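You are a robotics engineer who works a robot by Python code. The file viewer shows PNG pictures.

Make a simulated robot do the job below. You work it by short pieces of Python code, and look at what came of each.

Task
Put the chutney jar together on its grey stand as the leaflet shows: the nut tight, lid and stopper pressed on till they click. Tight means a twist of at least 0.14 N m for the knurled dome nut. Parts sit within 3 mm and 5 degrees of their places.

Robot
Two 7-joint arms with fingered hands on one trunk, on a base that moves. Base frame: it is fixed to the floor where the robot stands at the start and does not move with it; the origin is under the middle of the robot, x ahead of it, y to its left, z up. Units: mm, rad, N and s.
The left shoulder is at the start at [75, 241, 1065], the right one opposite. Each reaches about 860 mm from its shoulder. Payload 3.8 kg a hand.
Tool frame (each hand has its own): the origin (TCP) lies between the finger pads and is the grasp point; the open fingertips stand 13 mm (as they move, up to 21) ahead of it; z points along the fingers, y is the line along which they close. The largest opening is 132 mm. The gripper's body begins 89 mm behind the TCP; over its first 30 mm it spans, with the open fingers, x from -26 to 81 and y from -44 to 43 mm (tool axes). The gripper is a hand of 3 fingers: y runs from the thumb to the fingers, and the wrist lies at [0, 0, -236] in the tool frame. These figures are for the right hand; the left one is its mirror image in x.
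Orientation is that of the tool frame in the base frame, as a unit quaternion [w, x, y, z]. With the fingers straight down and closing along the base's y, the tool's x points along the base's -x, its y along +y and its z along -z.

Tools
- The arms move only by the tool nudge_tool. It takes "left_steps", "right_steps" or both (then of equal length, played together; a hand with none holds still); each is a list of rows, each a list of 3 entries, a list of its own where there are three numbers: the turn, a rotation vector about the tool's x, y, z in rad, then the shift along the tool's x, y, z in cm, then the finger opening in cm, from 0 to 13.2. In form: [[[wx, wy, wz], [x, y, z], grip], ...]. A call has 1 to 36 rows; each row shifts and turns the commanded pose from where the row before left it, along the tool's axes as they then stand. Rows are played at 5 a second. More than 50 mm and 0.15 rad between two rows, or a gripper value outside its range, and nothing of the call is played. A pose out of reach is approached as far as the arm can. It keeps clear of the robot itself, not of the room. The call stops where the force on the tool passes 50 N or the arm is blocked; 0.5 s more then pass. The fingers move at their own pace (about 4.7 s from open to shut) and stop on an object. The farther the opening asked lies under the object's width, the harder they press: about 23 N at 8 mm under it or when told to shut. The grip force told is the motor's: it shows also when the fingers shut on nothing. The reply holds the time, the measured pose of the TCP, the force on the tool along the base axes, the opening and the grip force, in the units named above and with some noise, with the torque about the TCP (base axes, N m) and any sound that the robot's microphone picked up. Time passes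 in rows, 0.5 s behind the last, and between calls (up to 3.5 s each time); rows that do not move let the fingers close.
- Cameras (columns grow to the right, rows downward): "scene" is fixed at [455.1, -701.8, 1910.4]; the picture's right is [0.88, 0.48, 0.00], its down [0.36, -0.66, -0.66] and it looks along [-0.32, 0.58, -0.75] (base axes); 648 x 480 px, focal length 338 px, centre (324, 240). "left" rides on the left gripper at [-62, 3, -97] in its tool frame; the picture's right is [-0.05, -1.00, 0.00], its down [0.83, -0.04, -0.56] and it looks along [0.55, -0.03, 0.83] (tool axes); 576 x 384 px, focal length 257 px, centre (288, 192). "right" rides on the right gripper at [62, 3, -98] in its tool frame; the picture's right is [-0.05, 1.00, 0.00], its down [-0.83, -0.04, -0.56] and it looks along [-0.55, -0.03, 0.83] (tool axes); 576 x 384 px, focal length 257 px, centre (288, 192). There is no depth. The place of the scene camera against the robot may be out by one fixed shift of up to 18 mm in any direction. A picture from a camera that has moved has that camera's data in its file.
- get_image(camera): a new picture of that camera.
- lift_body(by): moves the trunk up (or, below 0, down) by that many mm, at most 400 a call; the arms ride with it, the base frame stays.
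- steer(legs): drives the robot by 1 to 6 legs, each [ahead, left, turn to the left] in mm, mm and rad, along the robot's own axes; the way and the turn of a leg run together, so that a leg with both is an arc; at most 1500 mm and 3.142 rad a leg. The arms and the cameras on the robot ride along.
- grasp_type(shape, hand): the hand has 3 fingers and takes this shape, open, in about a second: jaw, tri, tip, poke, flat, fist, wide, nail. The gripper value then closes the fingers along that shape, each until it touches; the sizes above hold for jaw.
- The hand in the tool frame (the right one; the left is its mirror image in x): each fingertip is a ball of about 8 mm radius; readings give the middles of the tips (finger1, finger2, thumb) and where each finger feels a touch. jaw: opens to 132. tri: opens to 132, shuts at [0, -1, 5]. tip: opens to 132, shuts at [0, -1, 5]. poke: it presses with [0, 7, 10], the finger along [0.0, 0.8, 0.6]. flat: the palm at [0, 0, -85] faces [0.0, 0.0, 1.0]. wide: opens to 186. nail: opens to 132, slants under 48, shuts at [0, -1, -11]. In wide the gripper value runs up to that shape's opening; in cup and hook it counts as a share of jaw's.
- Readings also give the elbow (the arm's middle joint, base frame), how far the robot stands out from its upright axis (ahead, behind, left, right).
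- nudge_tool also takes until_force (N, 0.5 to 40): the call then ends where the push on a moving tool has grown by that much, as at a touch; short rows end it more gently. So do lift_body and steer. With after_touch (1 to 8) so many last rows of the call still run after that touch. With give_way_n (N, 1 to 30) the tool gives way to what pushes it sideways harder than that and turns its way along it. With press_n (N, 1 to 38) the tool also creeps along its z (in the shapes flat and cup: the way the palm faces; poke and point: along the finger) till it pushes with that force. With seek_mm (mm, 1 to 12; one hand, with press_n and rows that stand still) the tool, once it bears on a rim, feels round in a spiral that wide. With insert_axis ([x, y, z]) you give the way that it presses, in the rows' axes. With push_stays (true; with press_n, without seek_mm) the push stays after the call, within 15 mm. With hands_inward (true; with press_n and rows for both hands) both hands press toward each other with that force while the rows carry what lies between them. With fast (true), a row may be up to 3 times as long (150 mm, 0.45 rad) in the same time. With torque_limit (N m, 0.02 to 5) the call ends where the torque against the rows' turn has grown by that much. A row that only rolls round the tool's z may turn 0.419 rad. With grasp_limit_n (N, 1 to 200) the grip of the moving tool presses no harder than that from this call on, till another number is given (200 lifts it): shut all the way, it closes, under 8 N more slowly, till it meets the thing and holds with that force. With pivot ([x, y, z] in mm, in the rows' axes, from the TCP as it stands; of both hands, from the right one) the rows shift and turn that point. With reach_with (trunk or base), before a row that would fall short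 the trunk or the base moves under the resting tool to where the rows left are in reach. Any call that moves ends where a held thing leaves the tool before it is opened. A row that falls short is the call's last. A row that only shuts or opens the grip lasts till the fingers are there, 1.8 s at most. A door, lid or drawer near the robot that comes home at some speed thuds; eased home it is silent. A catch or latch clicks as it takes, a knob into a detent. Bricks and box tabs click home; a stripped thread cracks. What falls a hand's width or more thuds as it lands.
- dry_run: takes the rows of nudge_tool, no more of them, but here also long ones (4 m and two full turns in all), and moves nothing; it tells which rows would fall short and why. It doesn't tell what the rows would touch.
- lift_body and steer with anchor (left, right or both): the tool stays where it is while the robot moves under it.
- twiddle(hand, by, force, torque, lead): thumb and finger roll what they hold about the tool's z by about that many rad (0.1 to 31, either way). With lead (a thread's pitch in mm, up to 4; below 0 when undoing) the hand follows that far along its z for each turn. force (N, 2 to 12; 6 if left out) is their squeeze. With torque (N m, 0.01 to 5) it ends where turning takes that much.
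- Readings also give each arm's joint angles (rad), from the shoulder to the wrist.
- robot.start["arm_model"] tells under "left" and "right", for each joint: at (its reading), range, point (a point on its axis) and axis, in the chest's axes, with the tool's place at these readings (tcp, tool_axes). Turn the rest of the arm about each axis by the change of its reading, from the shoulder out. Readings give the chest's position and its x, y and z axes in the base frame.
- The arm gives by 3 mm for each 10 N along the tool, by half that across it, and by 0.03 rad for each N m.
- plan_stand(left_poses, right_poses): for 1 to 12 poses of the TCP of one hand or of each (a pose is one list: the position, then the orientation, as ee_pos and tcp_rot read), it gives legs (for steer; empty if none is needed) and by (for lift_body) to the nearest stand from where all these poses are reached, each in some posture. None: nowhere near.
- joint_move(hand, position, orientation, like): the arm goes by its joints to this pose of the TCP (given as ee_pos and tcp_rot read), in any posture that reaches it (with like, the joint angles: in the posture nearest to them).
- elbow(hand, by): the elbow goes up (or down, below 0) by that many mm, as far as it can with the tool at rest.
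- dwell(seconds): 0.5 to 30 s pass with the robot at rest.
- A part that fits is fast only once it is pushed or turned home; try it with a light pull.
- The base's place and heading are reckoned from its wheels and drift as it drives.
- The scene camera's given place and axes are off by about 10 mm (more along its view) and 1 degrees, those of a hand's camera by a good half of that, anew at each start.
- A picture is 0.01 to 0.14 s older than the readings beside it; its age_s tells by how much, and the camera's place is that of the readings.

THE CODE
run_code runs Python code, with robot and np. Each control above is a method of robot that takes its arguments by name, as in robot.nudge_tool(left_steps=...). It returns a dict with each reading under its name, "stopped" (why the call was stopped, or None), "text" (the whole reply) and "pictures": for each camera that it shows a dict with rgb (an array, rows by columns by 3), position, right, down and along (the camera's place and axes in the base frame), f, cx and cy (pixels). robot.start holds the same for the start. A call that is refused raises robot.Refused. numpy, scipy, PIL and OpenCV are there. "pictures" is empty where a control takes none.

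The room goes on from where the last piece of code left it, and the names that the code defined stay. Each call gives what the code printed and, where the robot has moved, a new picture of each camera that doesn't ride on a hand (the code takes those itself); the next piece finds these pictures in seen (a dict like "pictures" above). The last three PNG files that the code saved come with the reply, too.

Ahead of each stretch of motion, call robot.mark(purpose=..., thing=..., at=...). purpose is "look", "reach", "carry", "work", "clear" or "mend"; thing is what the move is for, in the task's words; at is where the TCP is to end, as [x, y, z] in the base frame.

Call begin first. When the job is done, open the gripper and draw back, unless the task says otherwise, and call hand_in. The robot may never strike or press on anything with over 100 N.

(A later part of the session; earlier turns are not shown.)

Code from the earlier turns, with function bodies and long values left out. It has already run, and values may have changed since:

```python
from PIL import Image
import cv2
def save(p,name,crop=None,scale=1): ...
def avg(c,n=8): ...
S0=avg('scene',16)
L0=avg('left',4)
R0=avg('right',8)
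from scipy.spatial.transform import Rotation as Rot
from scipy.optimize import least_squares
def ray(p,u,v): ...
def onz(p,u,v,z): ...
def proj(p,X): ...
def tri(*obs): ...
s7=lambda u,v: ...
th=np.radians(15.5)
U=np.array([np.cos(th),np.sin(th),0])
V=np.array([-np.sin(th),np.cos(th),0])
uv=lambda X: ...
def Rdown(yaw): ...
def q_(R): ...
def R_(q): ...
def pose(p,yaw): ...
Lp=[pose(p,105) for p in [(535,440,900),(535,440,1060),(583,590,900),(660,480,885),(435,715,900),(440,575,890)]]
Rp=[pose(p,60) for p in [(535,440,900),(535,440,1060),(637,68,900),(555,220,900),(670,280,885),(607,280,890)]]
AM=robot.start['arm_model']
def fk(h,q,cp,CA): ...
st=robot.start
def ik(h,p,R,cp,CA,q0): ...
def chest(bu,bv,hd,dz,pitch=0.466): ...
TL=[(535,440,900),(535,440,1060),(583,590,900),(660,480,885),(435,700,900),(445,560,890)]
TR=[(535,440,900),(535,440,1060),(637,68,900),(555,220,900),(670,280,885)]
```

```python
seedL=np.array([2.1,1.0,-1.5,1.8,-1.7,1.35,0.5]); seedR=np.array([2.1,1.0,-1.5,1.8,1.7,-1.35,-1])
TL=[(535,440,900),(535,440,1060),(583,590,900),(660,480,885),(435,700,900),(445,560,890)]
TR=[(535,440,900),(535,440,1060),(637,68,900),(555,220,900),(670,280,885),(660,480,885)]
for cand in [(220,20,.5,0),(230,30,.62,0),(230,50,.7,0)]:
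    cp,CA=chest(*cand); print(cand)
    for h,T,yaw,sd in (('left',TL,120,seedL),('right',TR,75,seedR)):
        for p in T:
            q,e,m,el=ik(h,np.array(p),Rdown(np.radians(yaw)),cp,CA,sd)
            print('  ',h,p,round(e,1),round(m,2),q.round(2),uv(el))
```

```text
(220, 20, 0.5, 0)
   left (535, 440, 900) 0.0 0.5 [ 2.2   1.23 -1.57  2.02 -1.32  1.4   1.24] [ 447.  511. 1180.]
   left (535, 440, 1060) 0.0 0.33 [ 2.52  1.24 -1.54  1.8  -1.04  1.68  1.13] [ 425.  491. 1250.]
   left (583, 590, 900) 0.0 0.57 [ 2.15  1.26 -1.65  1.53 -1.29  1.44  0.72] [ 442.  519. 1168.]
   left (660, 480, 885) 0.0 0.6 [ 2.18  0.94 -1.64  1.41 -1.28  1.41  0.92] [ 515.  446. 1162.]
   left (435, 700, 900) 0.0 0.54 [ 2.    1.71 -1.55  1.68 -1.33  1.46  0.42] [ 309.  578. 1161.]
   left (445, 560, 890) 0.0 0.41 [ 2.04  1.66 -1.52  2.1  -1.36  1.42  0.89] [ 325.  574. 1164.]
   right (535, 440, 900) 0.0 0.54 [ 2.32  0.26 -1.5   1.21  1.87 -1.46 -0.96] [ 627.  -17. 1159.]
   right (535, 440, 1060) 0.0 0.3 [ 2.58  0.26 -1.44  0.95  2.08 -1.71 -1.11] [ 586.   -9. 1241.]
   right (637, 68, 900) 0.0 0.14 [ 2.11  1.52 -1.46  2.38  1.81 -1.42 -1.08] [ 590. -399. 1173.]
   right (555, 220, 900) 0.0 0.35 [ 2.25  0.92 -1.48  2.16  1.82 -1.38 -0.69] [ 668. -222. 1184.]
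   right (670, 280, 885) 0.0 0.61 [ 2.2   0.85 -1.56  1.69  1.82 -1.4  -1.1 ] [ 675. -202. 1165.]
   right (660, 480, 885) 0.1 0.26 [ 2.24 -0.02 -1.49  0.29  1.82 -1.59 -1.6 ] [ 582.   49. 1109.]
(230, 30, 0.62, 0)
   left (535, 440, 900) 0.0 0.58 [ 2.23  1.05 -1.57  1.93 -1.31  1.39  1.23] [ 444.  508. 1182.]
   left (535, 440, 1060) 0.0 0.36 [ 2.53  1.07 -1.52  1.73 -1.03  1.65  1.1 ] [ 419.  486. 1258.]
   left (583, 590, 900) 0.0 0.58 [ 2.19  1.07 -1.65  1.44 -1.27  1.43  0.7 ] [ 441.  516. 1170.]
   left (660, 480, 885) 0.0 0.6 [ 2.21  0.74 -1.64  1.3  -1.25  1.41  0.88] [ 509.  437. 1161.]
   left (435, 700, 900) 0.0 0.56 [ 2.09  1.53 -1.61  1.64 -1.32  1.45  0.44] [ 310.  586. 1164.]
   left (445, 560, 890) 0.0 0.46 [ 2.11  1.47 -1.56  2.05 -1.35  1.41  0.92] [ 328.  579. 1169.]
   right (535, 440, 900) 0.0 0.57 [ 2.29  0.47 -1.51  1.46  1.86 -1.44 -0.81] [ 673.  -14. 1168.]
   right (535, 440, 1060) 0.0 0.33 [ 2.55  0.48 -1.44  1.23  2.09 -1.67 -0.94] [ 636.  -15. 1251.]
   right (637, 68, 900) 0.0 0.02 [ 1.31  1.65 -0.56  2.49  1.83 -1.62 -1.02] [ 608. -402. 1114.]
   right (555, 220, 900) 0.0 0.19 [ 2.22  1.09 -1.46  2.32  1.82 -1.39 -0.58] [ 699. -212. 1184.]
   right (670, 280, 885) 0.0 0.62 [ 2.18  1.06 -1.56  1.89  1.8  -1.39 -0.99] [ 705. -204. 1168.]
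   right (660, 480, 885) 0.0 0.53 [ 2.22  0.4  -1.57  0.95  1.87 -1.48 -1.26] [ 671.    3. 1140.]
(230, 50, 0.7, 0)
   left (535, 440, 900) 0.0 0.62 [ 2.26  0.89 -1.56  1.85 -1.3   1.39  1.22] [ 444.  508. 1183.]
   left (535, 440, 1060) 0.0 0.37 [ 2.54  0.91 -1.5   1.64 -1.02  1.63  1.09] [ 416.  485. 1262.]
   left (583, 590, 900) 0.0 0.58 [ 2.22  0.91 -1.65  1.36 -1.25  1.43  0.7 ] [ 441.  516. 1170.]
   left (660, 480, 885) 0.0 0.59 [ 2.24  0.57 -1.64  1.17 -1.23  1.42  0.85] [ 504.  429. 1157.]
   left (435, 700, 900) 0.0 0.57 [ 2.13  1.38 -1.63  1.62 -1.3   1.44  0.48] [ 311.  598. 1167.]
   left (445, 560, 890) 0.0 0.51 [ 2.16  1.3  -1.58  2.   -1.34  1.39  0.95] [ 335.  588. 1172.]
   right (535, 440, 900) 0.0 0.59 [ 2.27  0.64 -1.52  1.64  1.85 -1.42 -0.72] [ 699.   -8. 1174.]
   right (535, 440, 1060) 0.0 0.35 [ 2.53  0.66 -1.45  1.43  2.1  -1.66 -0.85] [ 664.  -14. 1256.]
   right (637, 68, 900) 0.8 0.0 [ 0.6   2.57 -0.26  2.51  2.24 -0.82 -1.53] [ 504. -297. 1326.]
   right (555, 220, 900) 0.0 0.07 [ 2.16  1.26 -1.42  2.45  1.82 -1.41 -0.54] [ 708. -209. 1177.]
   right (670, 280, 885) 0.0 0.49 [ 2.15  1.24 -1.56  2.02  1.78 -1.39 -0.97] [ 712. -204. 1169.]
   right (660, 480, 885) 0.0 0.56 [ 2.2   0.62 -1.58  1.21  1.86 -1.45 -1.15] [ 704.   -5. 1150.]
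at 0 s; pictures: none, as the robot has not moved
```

```python
# rack post: vertical line seen by both cameras
def az(p,u,v):
    d=ray(p,u,v); return p['position'][:2],d[:2]/np.linalg.norm(d[:2])
for a,b in (((S0,600,305),(R0,245,335)),((S0,520,370),(R0,238,380))):
    p1,d1=az(*a);p2,d2=az(*b); t=np.linalg.solve(np.c_[d1,-d2],p2-p1); print(uv(np.r_[p1+t[0]*d1,0]))
cand=(215,0,.56,0)
cp,CA=chest(*cand); print(cand)
for h,T,yaw,sd in (('left',TL+[(470,540,1040)],120,seedL),('right',TR,75,seedR)):
    for p in T:
        q,e,m,el=ik(h,np.array(p),Rdown(np.radians(yaw)),cp,CA,sd)
        print('  ',h,p,round(e,1),round(m,2),q.round(2),uv(el))
B=U*215; Rb=Rot.from_euler('z',.56)
print('right after',B+Rb.apply([433,87,987]),uv(B+Rb.apply([433,87,987])))
print('left after',uv(B+Rb.apply([386,473,1071])))
pl=np.array([470,545,1050.]); yl=np.radians(150)
q,e,m,el=ik('left',pl,Rdown(yl),cp,CA,seedL); print(q,e,m,uv(el),uv(pl))
pl0=Rb.inv().apply(pl-B)+[-3,0,0]; print(pl0)
q0=np.array(st['left_joint angles'])
for s in np.linspace(0,1,9):
    t,Rt,pts=fk('left',q0+(q-q0)*s,np.array(st['chest position']),st['chest axes']); print(t.round(),uv(t),Rt[:,2].round(2),uv(pts[3]),uv(pts[5]))
```

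```text
[ 804. -235.    0.]
[ 798. -233.    0.]
(215, 0, 0.56, 0)
   left (535, 440, 900) 0.0 0.58 [ 2.2   1.18 -1.58  1.93 -1.31  1.4   1.15] [ 427.  493. 1179.]
   left (535, 440, 1060) 0.0 0.34 [ 2.52  1.18 -1.57  1.72 -1.04  1.67  1.03] [ 406.  470. 1252.]
   left (583, 590, 900) 0.0 0.57 [ 2.16  1.16 -1.66  1.39 -1.27  1.44  0.62] [ 433.  493. 1167.]
   left (660, 480, 885) 0.0 0.59 [ 2.19  0.85 -1.65  1.29 -1.26  1.41  0.82] [ 500.  421. 1159.]
   left (435, 700, 900) 0.0 0.55 [ 2.05  1.59 -1.61  1.55 -1.31  1.46  0.34] [ 308.  556. 1161.]
   left (445, 560, 890) 0.0 0.51 [ 2.07  1.57 -1.55  2.   -1.35  1.42  0.82] [ 313.  554. 1165.]
   left (470, 540, 1040) 0.0 0.31 [ 2.47  1.47 -1.61  1.79 -1.12  1.7   0.8 ] [ 333.  526. 1225.]
   right (535, 440, 900) 0.0 0.54 [ 2.31  0.28 -1.51  1.17  1.87 -1.47 -0.96] [ 628.  -17. 1158.]
   right (535, 440, 1060) 0.0 0.29 [ 2.57  0.27 -1.47  0.9   2.09 -1.71 -1.12] [ 584.   -9. 1239.]
   right (637, 68, 900) 0.0 0.13 [ 2.1   1.54 -1.45  2.39  1.81 -1.43 -1.03] [ 606. -401. 1172.]
   right (555, 220, 900) 0.0 0.37 [ 2.24  0.94 -1.49  2.15  1.82 -1.39 -0.66] [ 676. -220. 1184.]
   right (670, 280, 885) 0.0 0.61 [ 2.2   0.88 -1.56  1.69  1.82 -1.4  -1.07] [ 682. -203. 1165.]
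   right (660, 480, 885) 2.1 0.16 [ 2.23 -0.03 -1.46  0.2   1.78 -1.6  -1.62] [ 574.   52. 1105.]
right after [527.829 361.171 987.   ] [605. 207. 987.]
left after [ 450.  564. 1071.]
[ 2.493  1.469 -1.617  1.763 -1.11   1.722  1.305] 0.0031925065359785783 0.28513952226940176 [ 333.  524. 1228.] [ 599.  400. 1050.]
[ 478.652  273.468 1050.   ]
[ 384.  473. 1071.] [ 496.  353. 1071.] [ 0.  0. -1.] [ 214.  446. 1276.] [ 496.  353. 1308.]
[ 385.  475. 1052.] [ 498.  355. 1052.] [ 0.02 -0.1  -0.99] [ 218.  470. 1244.] [ 500.  379. 1287.]
[ 395.  464. 1031.] [ 505.  342. 1031.] [ 0.03 -0.18 -0.98] [ 233.  485. 1213.] [ 511.  385. 1264.]
[ 411.  441. 1015.] [ 514.  315. 1015.] [ 0.01 -0.25 -0.97] [ 257.  488. 1187.] [ 527.  372. 1244.]
[ 430.  409. 1006.] [ 523.  279. 1006.] [-0.01 -0.27 -0.96] [ 287.  481. 1172.] [ 544.  341. 1233.]
[ 447.  372. 1005.] [ 530.  239. 1005.] [-0.04 -0.26 -0.96] [ 318.  465. 1168.] [ 556.  296. 1233.]
[ 462.  335. 1013.] [ 534.  199. 1013.] [-0.05 -0.21 -0.98] [ 345.  441. 1176.] [ 560.  244. 1244.]
[ 472.  301. 1028.] [ 535.  164. 1028.] [-0.04 -0.12 -0.99] [ 366.  413. 1197.] [ 553.  189. 1262.]
[ 479.  274. 1050.] [ 534.  136. 1050.] [-0. -0. -1.] [ 375.  383. 1229.] [ 534.  136. 1286.]
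at 0 s; pictures: none, as the robot has not moved
```

```python
cand=(210,10,.54,0); cp,CA=chest(*cand)
B=U*210+V*10; Rb=Rot.from_euler('z',.54)
pl=U*605+V*475+[0,0,1040]; yl=np.radians(140)
q,e,m,el=ik('left',pl,Rdown(yl),cp,CA,seedL); print(q,e,m,uv(el))
pl0=Rb.inv().apply(pl-B)+[-3,0,0]; print(pl0)
assert e<1 and uv(el)[1]<560
robot.mark(purpose='reach',thing='chutney jar parts',at=[float(a) for a in pl0])
r=robot.joint_move(hand='left',position=[float(a) for a in pl0],orientation=[float(a) for a in q_(Rdown(yl-.54))],like=[float(a) for a in q])
print(r['text'])
el=np.array(r['left_elbow'])+[3,0,0]; print('elbow after',uv(B+Rb.apply(el)))
```

```text
[ 2.464  1.541 -1.675  1.632 -1.171  1.732  0.929] 0.0033533824240146158 0.2751056993713119 [ 320.  543. 1217.]
[ 501.539  343.06  1040.   ]
time_s: 3.7
left_ee_pos: [501.4, 343.2, 1039.8]
left_tcp_rot: [0.001, 0.815, -0.579, 0.0]
left_contact_force: [0.8, 0.3, 0.1]
left_ft_torque: [0.03, 0.01, -0.02]
left_width: 131.8
left_grasp_force: 0.1
left_shape: jaw
left_fingertips: [[-12.0, 74.0, 4.8], [12.0, 73.1, 5.3], [-0.5, -74.8, 4.2]]
left_joint angles: [2.382, 1.545, -1.564, 1.632, -1.192, 1.765, 0.944]
left_elbow: [244.7, 487.4, 1211.2]
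right_ee_pos: [429.8, 87.0, 986.8]
right_tcp_rot: [-0.001, -0.001, 1.0, 0.0]
right_contact_force: [0.2, 0.1, 1.1]
right_ft_torque: [0.0, -0.02, 0.01]
right_width: 131.7
right_grasp_force: 0.0
right_shape: jaw
right_fingertips: [[11.2, 73.9, 4.8], [-11.5, 74.6, 5.0], [0.2, -75.4, 4.2]]
right_joint angles: [2.218, 0.48, -1.131, 1.527, 1.77, -1.777, 0.002]
right_elbow: [400.6, -201.1, 1156.0]
trunk travel left (down, up): [-375.0, 106.0]
robot x, y, heading: [-3.1, 0.5, -0.0]
stands out: [585.0, 280.0, 560.0, 299.0]
chest position: [40.9, 0.4, 1075.3]
chest axes: [[0.8932, 0.0, -0.4497], [0.0, 1.0, 0.0], [0.4497, 0.0, 0.8932]]
elbow after [ 319.  546. 1211.]
at 4 s; pictures: scene
```

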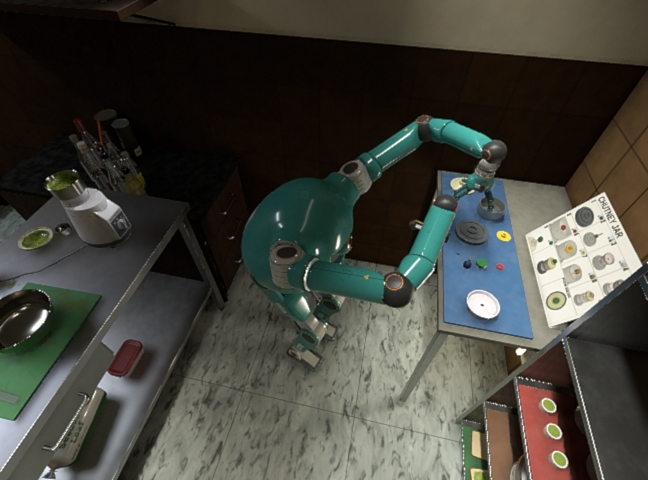

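```python
L1=avg('left',4); L1['st']=r; L0['st']=robot.start; R0['st']=robot.start
save(L1,'l.png',None,2.5)
print({k:v for k,v in L1.items() if k not in('rgb','st')})
```

```text
{'position': array([ 477.2,  401.8, 1136.8]), 'right': array([0.926, 0.376, 0.001]), 'down': array([ 0.312, -0.77 ,  0.557]), 'along': array([ 0.21 , -0.515, -0.831]), 'f': 257.4, 'cx': 288.0, 'cy': 192.0, 'age_s': 0.045}
at 4 s; pictures: l.png
```

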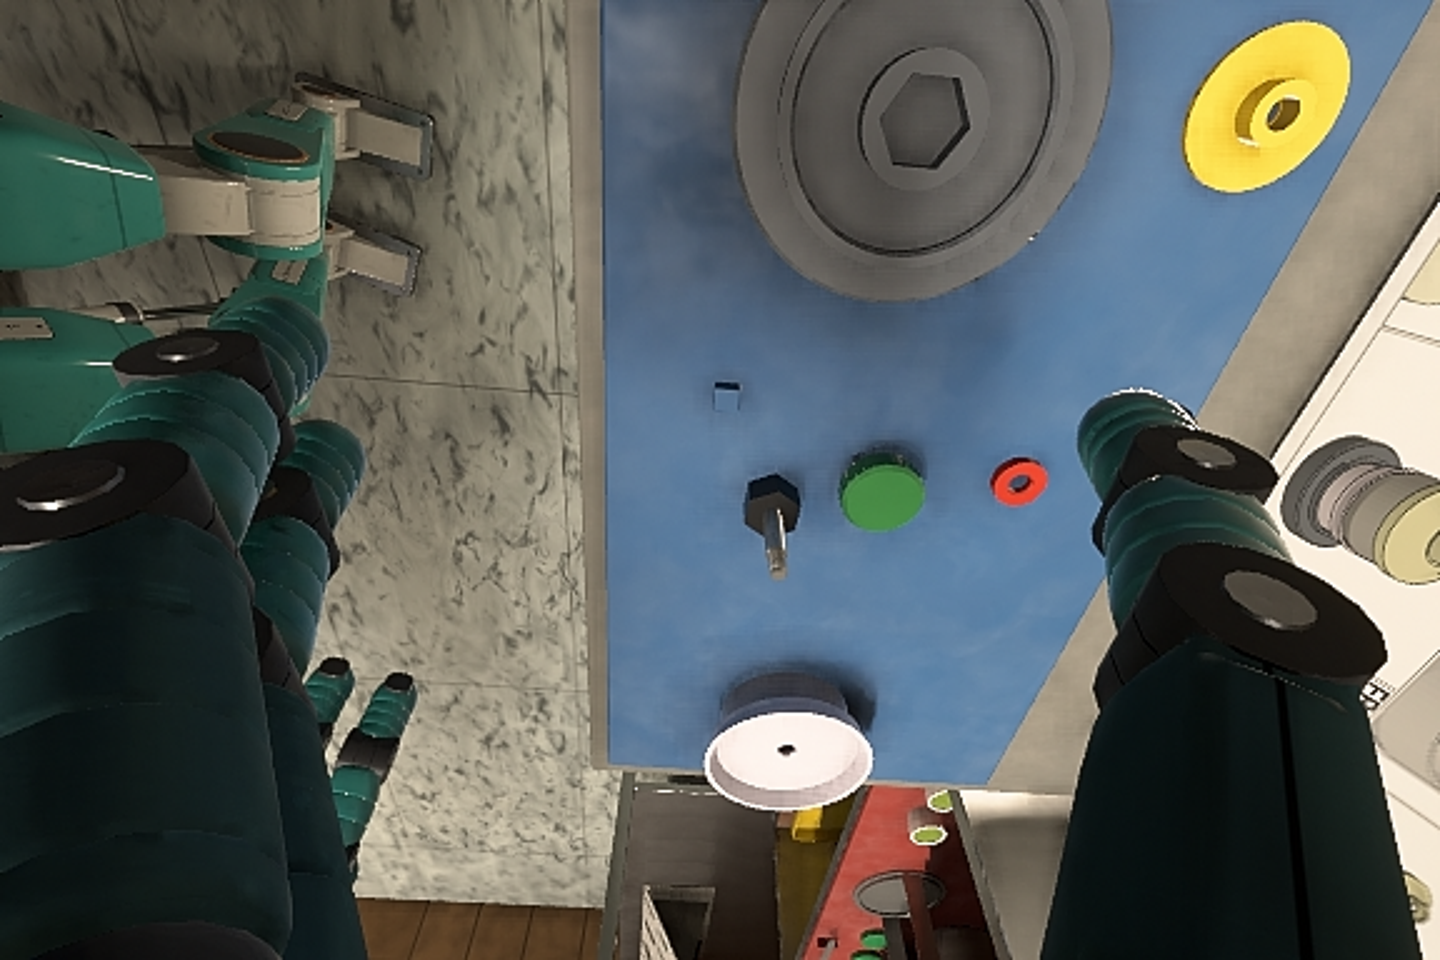

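```python
def tile(items,name):
    ims=[]
    for p,crop,s in items:
        im=Image.fromarray(p['rgb']).crop(crop); ims.append(im.resize((int(im.width*s),int(im.height*s)),Image.BICUBIC))
    W=sum(i.width for i in ims);Hh=max(i.height for i in ims); o=Image.new('RGB',(W,Hh)); x=0
    for i in ims:o.paste(i,(x,0));x+=i.width
    o.save(name)
tile([(L1,(335,10,405,85),10),(L1,(470,5,545,80),10)],'a.png')
save(L1,'b.png',(275,145,425,240),9)
l=lambda u,v:(L1,u/2.5,v/2.5)
print('mat nr',tri(l(608,763),(R0,184.5,224)))
print('mat fr',tri(l(987,784),(R0,270.5,342.5)))
print('base hole',tri(l(787,749),(R0,276.3,294.5)))
print('red',tri(l(1020,484),(R0,438.3,289.3)))
print('spindle tip',tri(l(779,574),(R0,440.2,269.6)))
```

```text
mat nr (array([566.738, -44.352, 851.139]), [array([-0.3, -0.8]), array([-0.4,  1.2])])
mat fr (array([854.73 ,  33.979, 848.487]), [array([0.1, 0.1]), array([ 0.1, -0.2])])
base hole (array([664.242,  60.479, 881.404]), [array([0.1, 0.2]), array([ 0.1, -0.2])])
red (array([693.45 , 286.021, 860.365]), [array([0.4, 0.5]), array([ 0.1, -0.6])])
spindle tip (array([577.071, 228.616, 919.035]), [array([0.4, 0.6]), array([ 0.2, -0.9])])
at 4 s; pictures: a.png, b.png
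```

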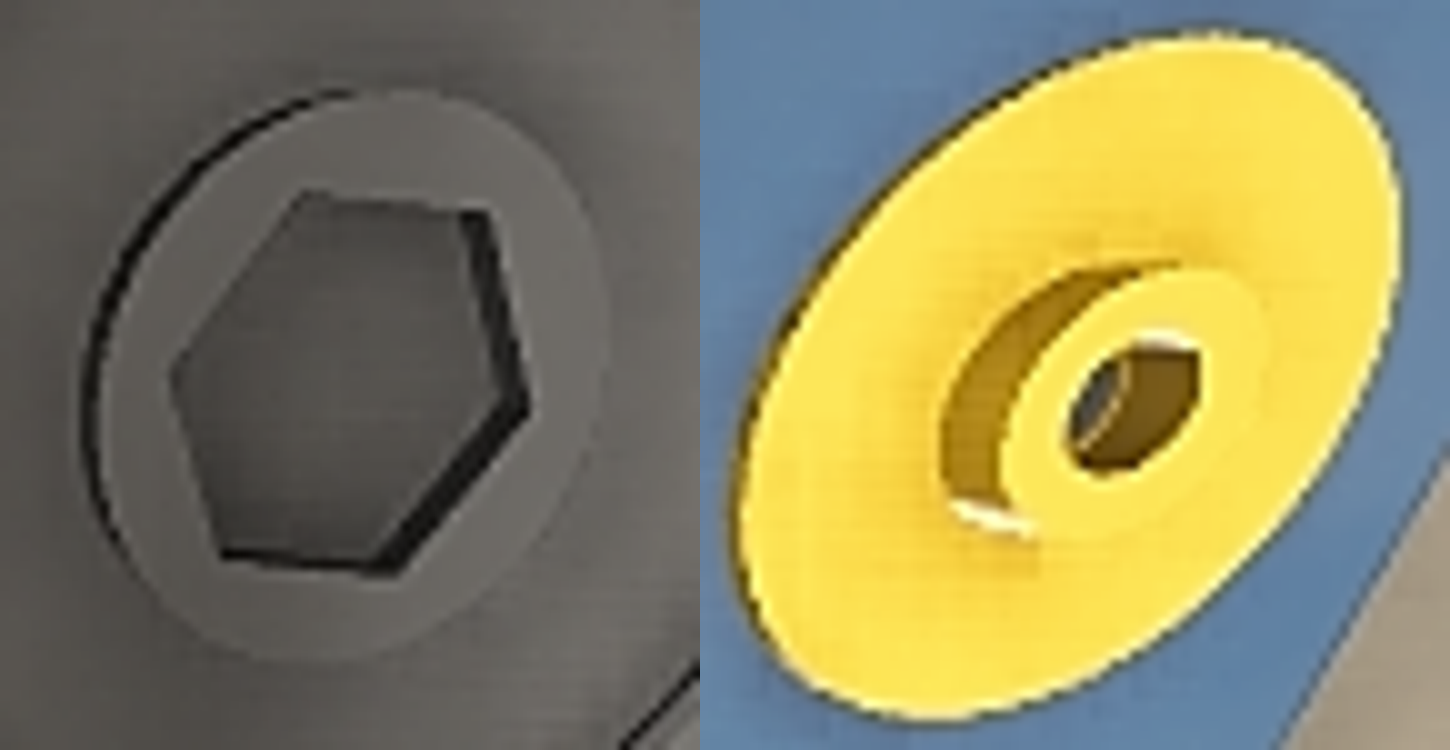

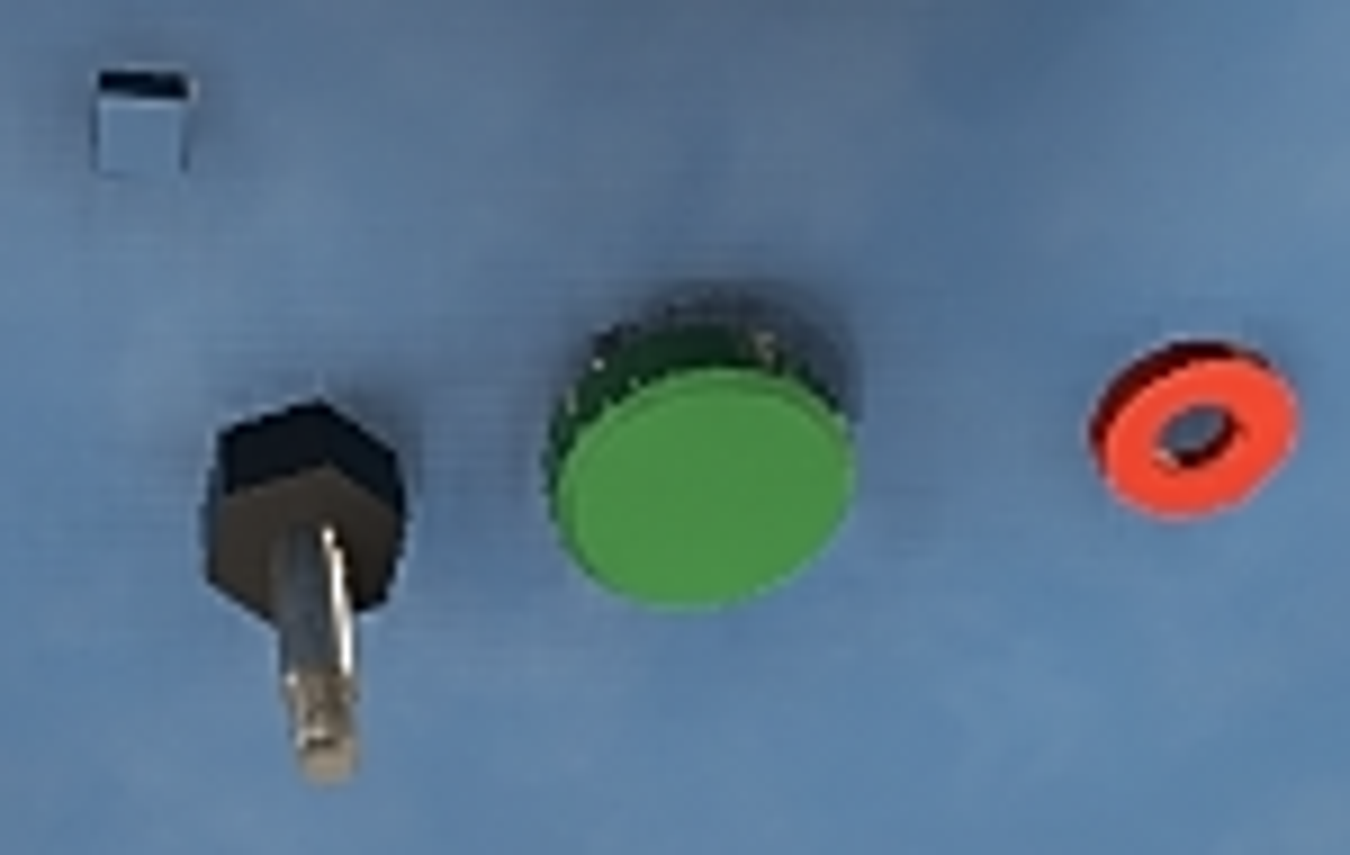

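```python
E=dict(stand=onz(L1,370,48.5,868),yellow=onz(L1,513.5,45.5,862),green=onz(L1,353.5,199,878),nut=onz(L0,196,14,865),lidedge=onz(L0,90,62,858),matnl=onz(L0,60.5,112,850),
 spin=np.array([577,228,860]),red=np.array([697,285,855]),pink=np.array([664,60,880]),lid=onz(L0,62,-2,858))
for k,v in E.items(): print(k,v.round(),uv(v))
E['bowl']=np.array([600,615,870.])
for cand in [(235,10,.54,0),(240,15,.56,0)]:
    cp,CA=chest(*cand); print(cand)
    for h,T,yaw,sd in (('left',['stand','bowl','yellow','nut','lid'],140,seedL),('right',['stand','pink','spin','red'],75,seedR)):
        for k in T:
          for dz in (15,150):
            p=E[k]+[0,0,dz]
            q,e,m,el=ik(h,np.array(p),Rdown(np.radians(yaw)),cp,CA,sd)
            print('  ',h,k,dz,round(e,1),round(m,2),q.round(2),uv(el))
for a,b in (((L1,622/2.5,800/2.5),(R0,245,335)),((L1,622/2.5,800/2.5),(S0,600,305))):
    p1,d1=az(*a);p2,d2=az(*b); t=np.linalg.solve(np.c_[d1,-d2],p2-p1); print(uv(np.r_[p1+t[0]*d1,0]))
for a,b in (((L1,965/2.5,850/2.5),(R0,245,335)),((L1,965/2.5,850/2.5),(S0,600,305))):
    p1,d1=az(*a);p2,d2=az(*b); t=np.linalg.solve(np.c_[d1,-d2],p2-p1); print(uv(np.r_[p1+t[0]*d1,0]))
```

```text
stand [555. 410. 868.] [645. 246. 868.]
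yellow [680. 462. 862.] [778. 264. 862.]
green [621. 262. 878.] [669.  86. 878.]
nut [448. 565. 865.] [583. 425. 865.]
lidedge [399. 689. 858.] [568. 557. 858.]
matnl [339. 751. 850.] [527. 633. 850.]
spin [577 228 860] [617.  66. 860.]
red [697 285 855] [748.  88. 855.]
pink [664  60 880] [ 656. -120.  880.]
lid [454. 695. 858.] [623. 548. 858.]
(235, 10, 0.54, 0)
   left stand 15 0.0 0.52 [ 2.19  1.11 -1.57  2.   -1.35  1.37  1.65] [ 474.  486. 1173.]
   left stand 150 0.0 0.43 [ 2.45  1.14 -1.52  1.86 -1.09  1.58  1.55] [ 450.  473. 1238.]
   left bowl 15 0.0 0.59 [ 2.12  1.19 -1.65  1.39 -1.29  1.42  0.95] [ 455.  507. 1158.]
   left bowl 150 0.0 0.37 [ 2.42  1.16 -1.76  1.23 -1.13  1.63  0.86] [ 449.  483. 1225.]
   left yellow 15 0.0 0.61 [ 2.18  0.85 -1.64  1.36 -1.28  1.4   1.27] [ 529.  424. 1157.]
   left yellow 150 0.0 0.42 [ 2.44  0.85 -1.7   1.22 -1.08  1.58  1.17] [ 513.  401. 1230.]
   left nut 15 0.0 0.43 [ 2.01  1.64 -1.52  2.09 -1.38  1.4   1.2 ] [ 324.  568. 1161.]
   left nut 150 0.0 0.32 [ 2.39  1.64 -1.55  1.95 -1.15  1.69  1.15] [ 318.  555. 1204.]
   left lid 15 0.0 0.6 [ 1.95  1.62 -1.55  1.65 -1.35  1.41  0.77] [ 328.  569. 1152.]
   left lid 150 0.0 0.32 [ 2.37  1.61 -1.69  1.52 -1.24  1.69  0.72] [ 328.  555. 1199.]
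   right stand 15 0.0 0.59 [ 2.27  0.4  -1.51  1.42  1.83 -1.42 -0.87] [ 667.  -50. 1156.]
   right stand 150 0.0 0.4 [ 2.49  0.43 -1.44  1.27  2.03 -1.61 -0.96] [ 641.  -52. 1229.]
   right pink 15 0.0 0.13 [ 2.05  1.6  -1.43  2.39  1.79 -1.43 -1.11] [ 606. -412. 1167.]
   right pink 150 0.0 0.3 [ 2.41  1.6  -1.39  2.21  2.12 -1.7  -1.18] [ 590. -407. 1213.]
   right spin 15 0.0 0.36 [ 2.2   0.92 -1.52  2.15  1.75 -1.35 -0.67] [ 696. -217. 1170.]
   right spin 150 0.0 0.45 [ 2.42  0.99 -1.37  2.02  2.07 -1.56 -0.78] [ 669. -229. 1236.]
   right red 15 0.0 0.62 [ 2.17  0.87 -1.57  1.68  1.79 -1.38 -1.1 ] [ 700. -203. 1156.]
   right red 150 0.0 0.43 [ 2.41  0.9  -1.55  1.56  2.01 -1.57 -1.19] [ 676. -202. 1228.]
(240, 15, 0.56, 0)
   left stand 15 0.0 0.52 [ 2.19  1.08 -1.57  2.   -1.35  1.37  1.67] [ 477.  488. 1173.]
   left stand 150 0.0 0.43 [ 2.45  1.11 -1.51  1.86 -1.08  1.58  1.56] [ 453.  476. 1239.]
   left bowl 15 0.0 0.59 [ 2.13  1.16 -1.65  1.4  -1.29  1.42  0.97] [ 456.  512. 1158.]
   left bowl 150 0.0 0.38 [ 2.42  1.14 -1.76  1.25 -1.12  1.63  0.88] [ 450.  487. 1226.]
   left yellow 15 0.0 0.61 [ 2.19  0.82 -1.64  1.36 -1.28  1.39  1.28] [ 531.  427. 1157.]
   left yellow 150 0.0 0.43 [ 2.44  0.82 -1.69  1.22 -1.08  1.58  1.18] [ 515.  404. 1231.]
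   left nut 15 0.0 0.42 [ 2.03  1.61 -1.53  2.1  -1.38  1.4   1.22] [ 326.  572. 1161.]
   left nut 150 0.0 0.32 [ 2.39  1.61 -1.55  1.96 -1.15  1.68  1.17] [ 319.  560. 1206.]
   left lid 15 0.0 0.6 [ 1.97  1.6  -1.56  1.67 -1.35  1.4   0.79] [ 328.  574. 1152.]
   left lid 150 0.0 0.32 [ 2.37  1.59 -1.69  1.54 -1.23  1.68  0.74] [ 328.  560. 1201.]
   right stand 15 0.0 0.59 [ 2.27  0.44 -1.51  1.48  1.83 -1.41 -0.83] [ 679.  -48. 1158.]
   right stand 150 0.0 0.4 [ 2.48  0.47 -1.44  1.34  2.03 -1.6  -0.92] [ 653.  -52. 1231.]
   right pink 15 0.0 0.09 [ 1.82  1.63 -1.16  2.42  1.79 -1.49 -1.09] [ 611. -415. 1148.]
   right pink 150 0.0 0.27 [ 2.4   1.65 -1.36  2.24  2.14 -1.71 -1.17] [ 593. -406. 1209.]
   right spin 15 0.0 0.31 [ 2.2   0.96 -1.51  2.2   1.75 -1.35 -0.64] [ 704. -214. 1170.]
   right spin 150 0.0 0.45 [ 2.42  1.03 -1.36  2.07  2.07 -1.56 -0.75] [ 678. -227. 1236.]
   right red 15 0.0 0.63 [ 2.16  0.92 -1.57  1.73  1.78 -1.38 -1.07] [ 709. -204. 1157.]
   right red 150 0.0 0.44 [ 2.41  0.95 -1.54  1.61  2.01 -1.57 -1.16] [ 684. -204. 1229.]
[ 553. -102.    0.]
[ 537. -507.    0.]
[ 822. -244.    0.]
[ 813. -226.    0.]
at 4 s; pictures: none, as the robot has not moved
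```

```python
B=U*212-V*10; Rb=Rot.from_euler('z',.54)
robot.mark(purpose='reach',thing='spindle',at=[float(a) for a in B+Rb.apply([433,87,987])])
r=robot.steer(legs=[[217.5,-11,0.54]]); print(r['text'])
ST=r
def snap(c,n=None):
    p=avg(c,n or (4 if c=='left' else 8)); p['st']=ST; p['cam']=c; return p
for p,c in ((L0,'left'),(L1,'left'),(R0,'right')): p['cam']=c
L2=snap('left');R2=snap('right')
save(L2,'l.png',None,2.5);save(R2,'r.png',None,2.5)
```

```text
time_s: 6.0
left_ee_pos: [455.1, 601.5, 1038.4]
left_tcp_rot: [0.001, 0.941, -0.338, 0.001]
left_contact_force: [0.6, -0.5, 0.4]
left_ft_torque: [0.0, 0.0, 0.02]
left_width: 131.8
left_grasp_force: 0.1
left_shape: jaw
left_fingertips: [[-12.0, 74.0, 4.8], [12.0, 73.1, 5.3], [-0.5, -74.8, 4.2]]
left_joint angles: [2.381, 1.545, -1.562, 1.632, -1.192, 1.763, 0.942]
left_elbow: [162.8, 590.6, 1210.9]
right_ee_pos: [528.2, 346.0, 987.4]
right_tcp_rot: [0.0, -0.272, 0.962, 0.001]
right_contact_force: [0.4, -0.7, 0.5]
right_ft_torque: [0.0, -0.02, 0.03]
right_width: 131.7
right_grasp_force: 0.0
right_shape: jaw
right_fingertips: [[11.2, 73.9, 4.8], [-11.5, 74.6, 5.0], [0.2, -75.4, 4.2]]
right_joint angles: [2.218, 0.48, -1.131, 1.527, 1.77, -1.777, 0.002]
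right_elbow: [655.2, 80.9, 1157.8]
trunk travel left (down, up): [-375.0, 106.0]
robot x, y, heading: [205.7, 45.8, 0.55]
stands out: [586.0, 280.0, 560.0, 299.0]
chest position: [241.4, 69.2, 1074.0]
chest axes: [[0.7618, 0.466, -0.4499], [-0.5219, 0.853, -0.0001], [0.3838, 0.2349, 0.8931]]
at 6 s; pictures: scene, l.png, r.png
```

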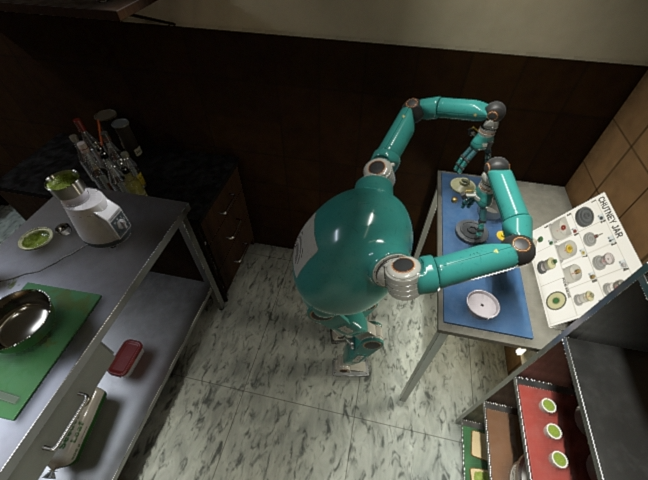

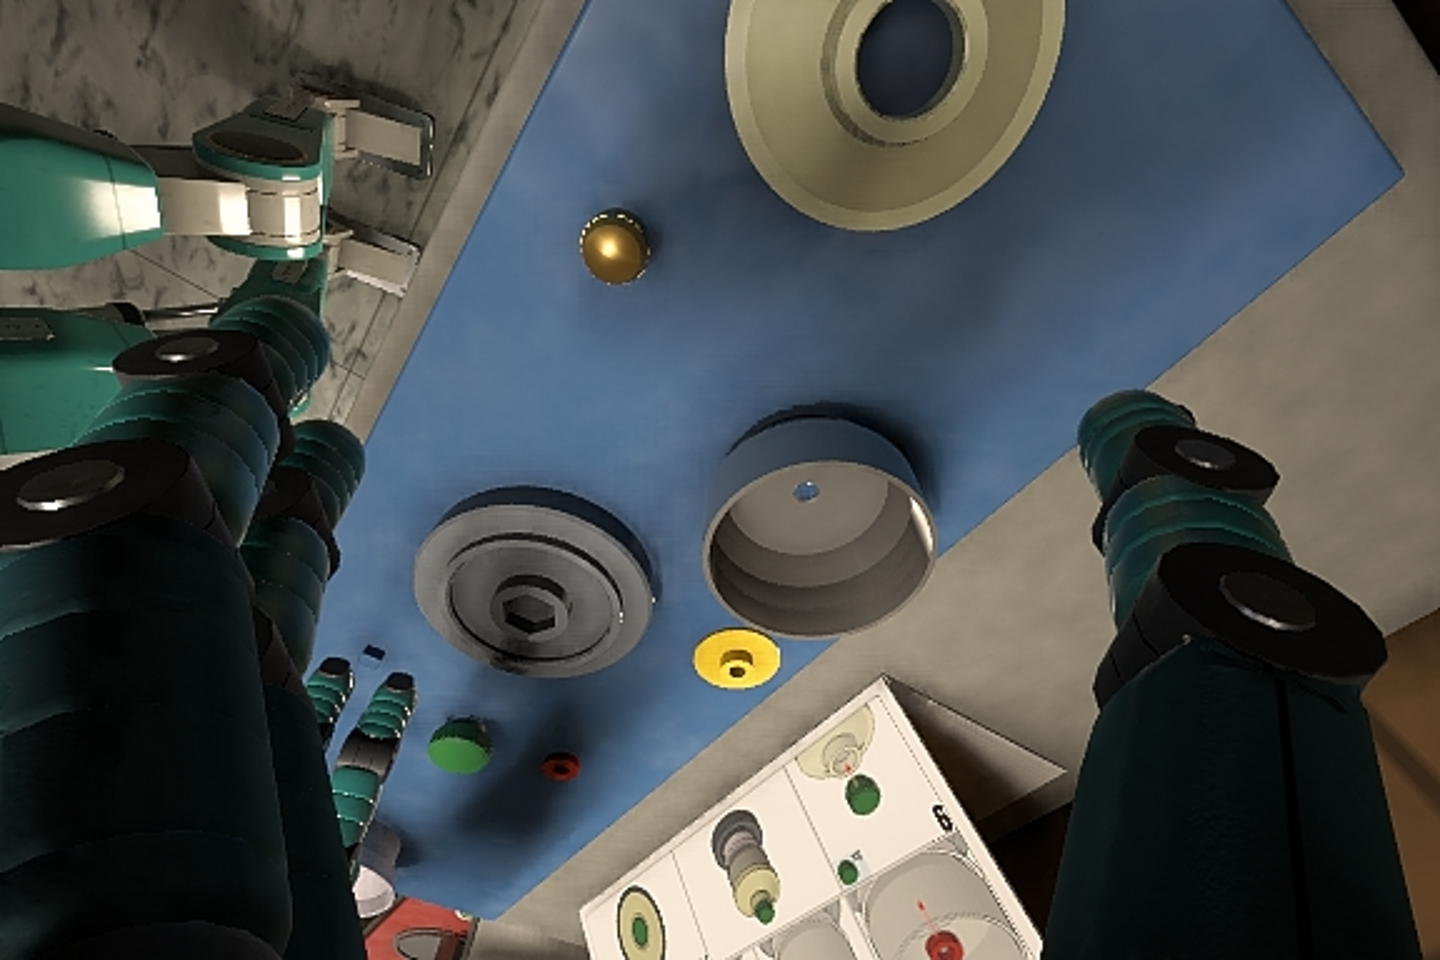

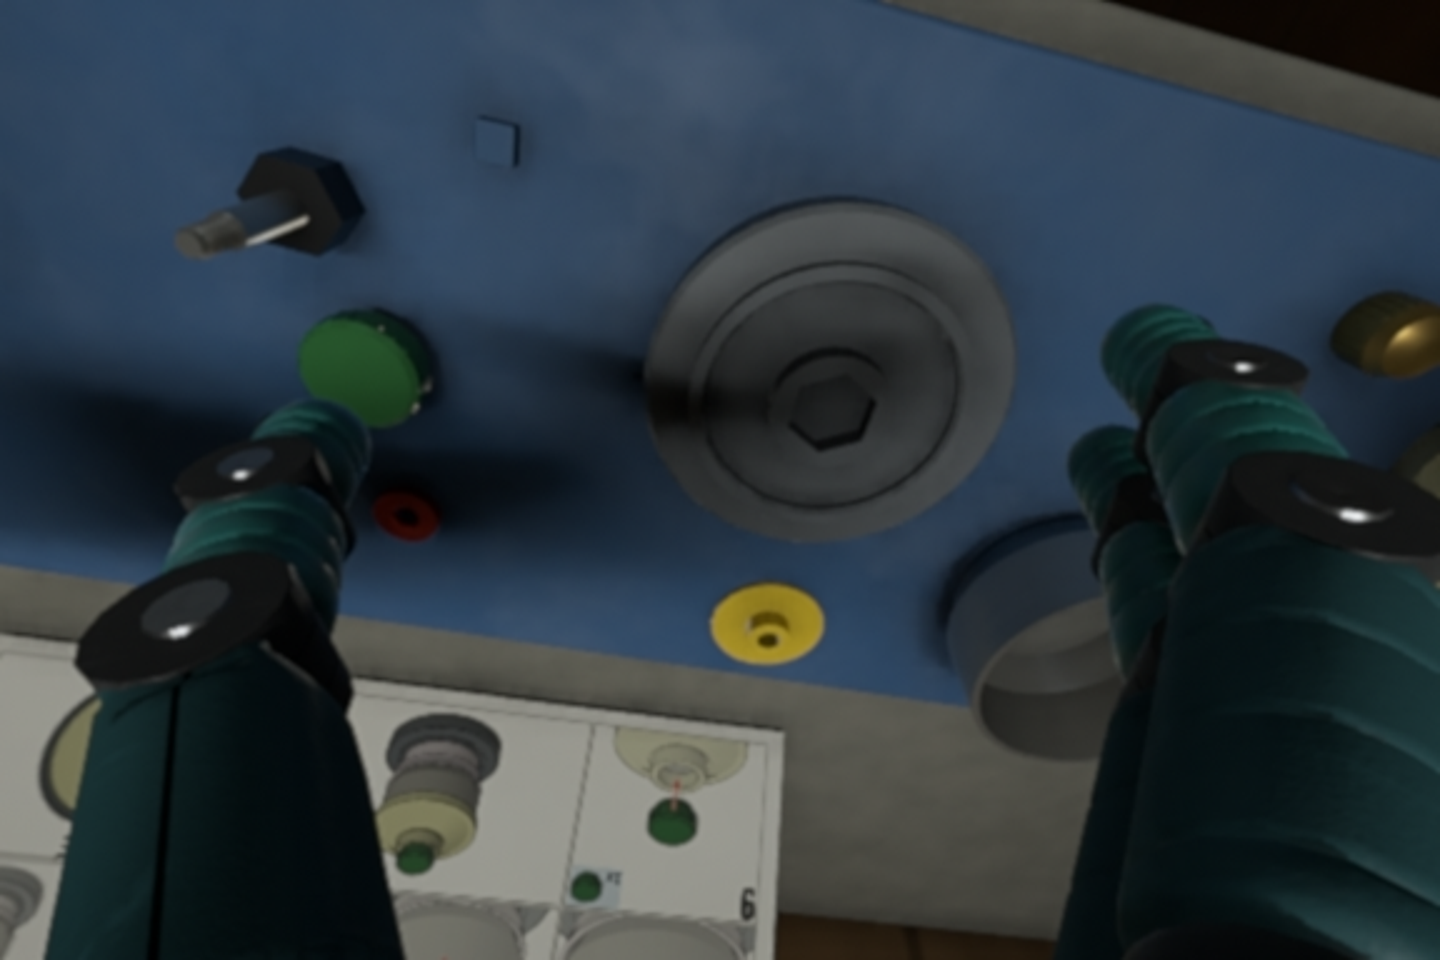

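```python
from scipy.ndimage import map_coordinates, gaussian_filter
VW=dict(L0=L0,L1=L1,R0=R0,L2=L2,R2=R2)
for k,p in VW.items(): p['name']=k; p['pre']=k in('L0','L1','R0')
PAR={}; PRI={}
def par(k,v,s=None):
    PAR[k]=np.atleast_1d(np.array(v,float)); PRI[k]=(PAR[k].copy(),np.ones(len(PAR[k]))*(1e3 if s is None else np.array(s,float)))
par('left',[0]*6,[3.5]*3+[.007]*3); par('right',[0]*6,[3.5]*3+[.007]*3); par('odo',[0]*6,[10,10,1,.001,.001,.02])
par('fleft',[0,0],[.003,.003]);par('fright',[0,0],[.003,.003])
def addview(k,p):
    VW[k]=p;p['name']=k;p.setdefault('pre',False); par('v'+k,[0]*6,[.3]*3+[.001]*3)
for k,p in list(VW.items()): addview(k,p)
def cam(p,Q=None):
    Q=Q or PAR
    A=np.array([p['right'],p['down'],p['along']]).T; c=Q[p['cam']]+Q.get('v'+p.get('name',''),0)
    pos=p['position']+A@c[:3]; A=A@cv2.Rodrigues(c[3:])[0]
    if p.get('pre'):
        o=Q['odo']; Ro=cv2.Rodrigues(o[3:])[0]; c0=np.array([555,410,850.]); pos=Ro@(pos-c0)+c0+o[:3]; A=Ro@A
    return dict(position=pos,right=A[:,0],down=A[:,1],along=A[:,2],f=p['f']*(1+Q['f'+p['cam']][0]),cx=p['cx'],cy=p['cy'],rgb=p['rgb'])
PO={ 'red':dict(L1=(408.2,193.7),R0=(438.3,289.3),L2=(561/2.5,768/2.5),R2=(406/2.5,517/2.5)),
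 'green':dict(L1=(353.5,199.2),L2=(458/2.5,750/2.5),R2=(358/2.5,372/2.5)),
 'yhole':dict(L1=(513.5,45.5),L2=(737/2.5,671/2.5),R2=(767/2.5,639/2.5)),
 'cube':dict(L1=(290.6,160.2),L2=(371/2.5,661/2.5),R2=(495/2.5,142/2.5)),
 'hex':dict(L1=(370,48.3),L2=(529/2.5,613/2.5),R2=(832/2.5,413/2.5)),
 'tip':dict(L1=(311.6,229.7),R0=(440.2,269.6),R2=(190/2.5,243/2.5)),
 'phole':dict(L1=(787/2.5,749/2.5),R0=(276.3,294.5)),
 'matnr':dict(L1=(608/2.5,763/2.5),R0=(184.5,224)),
 'matfr':dict(L1=(987/2.5,784/2.5),R0=(270.5,342.5),L2=(496/2.5,920/2.5)),
 'lg1':dict(L2=(862/2.5,795/2.5),R2=(672/2.5,822/2.5)),
 'lg2':dict(L2=(848/2.5,873/2.5),R2=(586/2.5,886/2.5)),
 'lg3':dict(L2=(764/2.5,911/2.5),R2=(415/2.5,857/2.5)),
 'lg4':dict(L2=(640/2.5,931/2.5),R0=(730/2,745/2)),
 'nut':dict(L0=(196,13),L2=(615/2.5,247/2.5),R2=(1394/2.5,335/2.5)),
}
for k,o in PO.items(): par('p'+k,tri(*[(VW[v],*x) for v,x in o.items()])[0])
def solve(resf,keys,loss='soft_l1',nfev=30):
    sz=[len(PAR[k]) for k in keys]; ix=np.cumsum([0]+sz)
    def un(x):
        Q=dict(PAR); Q.update({k:x[ix[i]:ix[i+1]] for i,k in enumerate(keys)}); return Q
    p0=np.concatenate([PRI[k][0] for k in keys]); s0=np.concatenate([PRI[k][1] for k in keys])
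    f=lambda x:np.r_[resf(un(x)),(x-p0)/s0]
    s=least_squares(f,np.concatenate([PAR[k] for k in keys]),loss=loss,f_scale=2,x_scale='jac',max_nfev=nfev)
    PAR.update(un(s.x)); sd=np.sqrt(np.diag(np.linalg.inv(s.jac.T@s.jac)))
    return {k:sd[ix[i]:ix[i+1]] for i,k in enumerate(keys)},s
def pres(Q):
    C={k:cam(p,Q) for k,p in VW.items()}
    return np.concatenate([(proj(C[v],Q['p'+k])-x)/.4 for k,o in PO.items() for v,x in o.items()])
keys=['left','right','odo']+['p'+k for k in PO]
sd,s=solve(pres,keys)
for k in keys: print(k,PAR[k],sd[k])
print(pres(PAR)*.4)
def toolpose(stt,h): return np.array(stt[h+'_ee_pos']),R_(stt[h+'_tcp_rot'])
def sphere(c,X,rad,n=40):
    d=X-c['position']; D=np.linalg.norm(d); d=d/D; a=np.cross(d,c['down']);a/=np.linalg.norm(a);b=np.cross(d,a); t=np.linspace(0,2*np.pi,n,endpoint=False)
    return X-d*rad**2/D+rad*np.sqrt(1-rad**2/D**2)*(np.outer(np.cos(t),a)+np.outer(np.sin(t),b))
def over(c,curves,crop,s,gam=1):
    im=(255*(c['rgb']/255.)**gam).astype(np.uint8)
    im=np.array(Image.fromarray(im).crop(crop).resize((int((crop[2]-crop[0])*s),int((crop[3]-crop[1])*s)),Image.BICUBIC))
    for i,X in enumerate(curves):
        X=np.atleast_2d(X); pts=(proj(c,X) if X.shape[1]==3 else X)
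        for x in (pts-crop[:2])*s:
            if np.all(np.abs(x)<5000): cv2.circle(im,(int(x[0]),int(x[1])),1,[(255,0,255),(0,255,255),(255,128,0),(0,255,0)][i%4],-1)
    return im
for k,n in (('L2','l.png'),('R2','r.png')):
    p=VW[k];h=p['cam'];t,R=toolpose(p['st'],h)
    cv=[]
    for c in (p,cam(p)): cv.append(np.vstack([proj(c,sphere(c,t+R.apply(x),8)) for x in p['st'][h+'_fingertips']]))
    save(over(p,cv,(60,100,520,250),3.4,.6),n)
```

```text
left [ 1.642  6.581  3.723 -0.003 -0.009  0.008] [1.15  1.993 2.482 0.004 0.004 0.004]
right [-0.449  3.407  2.026 -0.006  0.    -0.005] [3.324 2.519 2.659 0.004 0.004 0.005]
odo [-2.635  0.155  0.036  0.     0.     0.004] [1.564 2.281 0.838 0.001 0.001 0.002]
pred [686.911 281.001 869.013] [3.645 4.095 3.88 ]
pgreen [621.185 252.945 879.183] [3.275 4.269 3.969]
pyhole [671.535 450.311 875.28 ] [3.051 2.64  3.823]
pcube [531.143 270.67  870.847] [2.517 3.957 3.874]
phex [549.652 401.123 892.741] [2.132 2.775 3.612]
ptip [574.311 224.685 924.956] [2.898 4.39  3.472]
pphole [657.186  62.209 890.858] [4.115 6.009 3.85 ]
pmatnr [561.877 -38.07  862.765] [4.106 6.917 4.13 ]
pmatfr [838.253  38.434 861.336] [5.76  6.671 4.293]
plg1 [793.396 462.312 902.478] [4.224 2.948 3.838]
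plg2 [821.66  429.37  930.778] [4.541 3.253 3.725]
plg3 [844.265 346.464 926.186] [5.016 3.924 3.792]
plg4 [873.143 197.958 896.379] [5.658 5.271 4.048]
pnut [438.257 561.344 874.142] [0.929 1.25  3.781]
[ 0.102 -0.218  0.048  0.194  0.079  0.044 -0.15  -0.266 -0.419  0.084  0.745  0.613  0.133 -0.122 -0.015  0.081  0.048 -0.025  0.103  0.018  0.073 -0.306
 -0.572 -0.303 -0.223  0.226  0.122  0.104  0.013  0.003  0.113 -0.122  0.038  0.252  0.018 -0.097  0.067 -0.007  0.093  0.228  0.06  -0.182 -0.242 -0.535
 -0.104  0.327  0.196  0.189  0.046 -0.258 -0.126  0.014  0.004  0.012  0.003 -0.01  -0.084 -0.364 -0.082  0.261 -0.013 -0.057 -0.012  0.038  0.011  0.067
  0.007 -0.053 -0.003  0.057 -0.013  0.002 -0.025  0.052]
at 6 s; pictures: l.png, r.png
```

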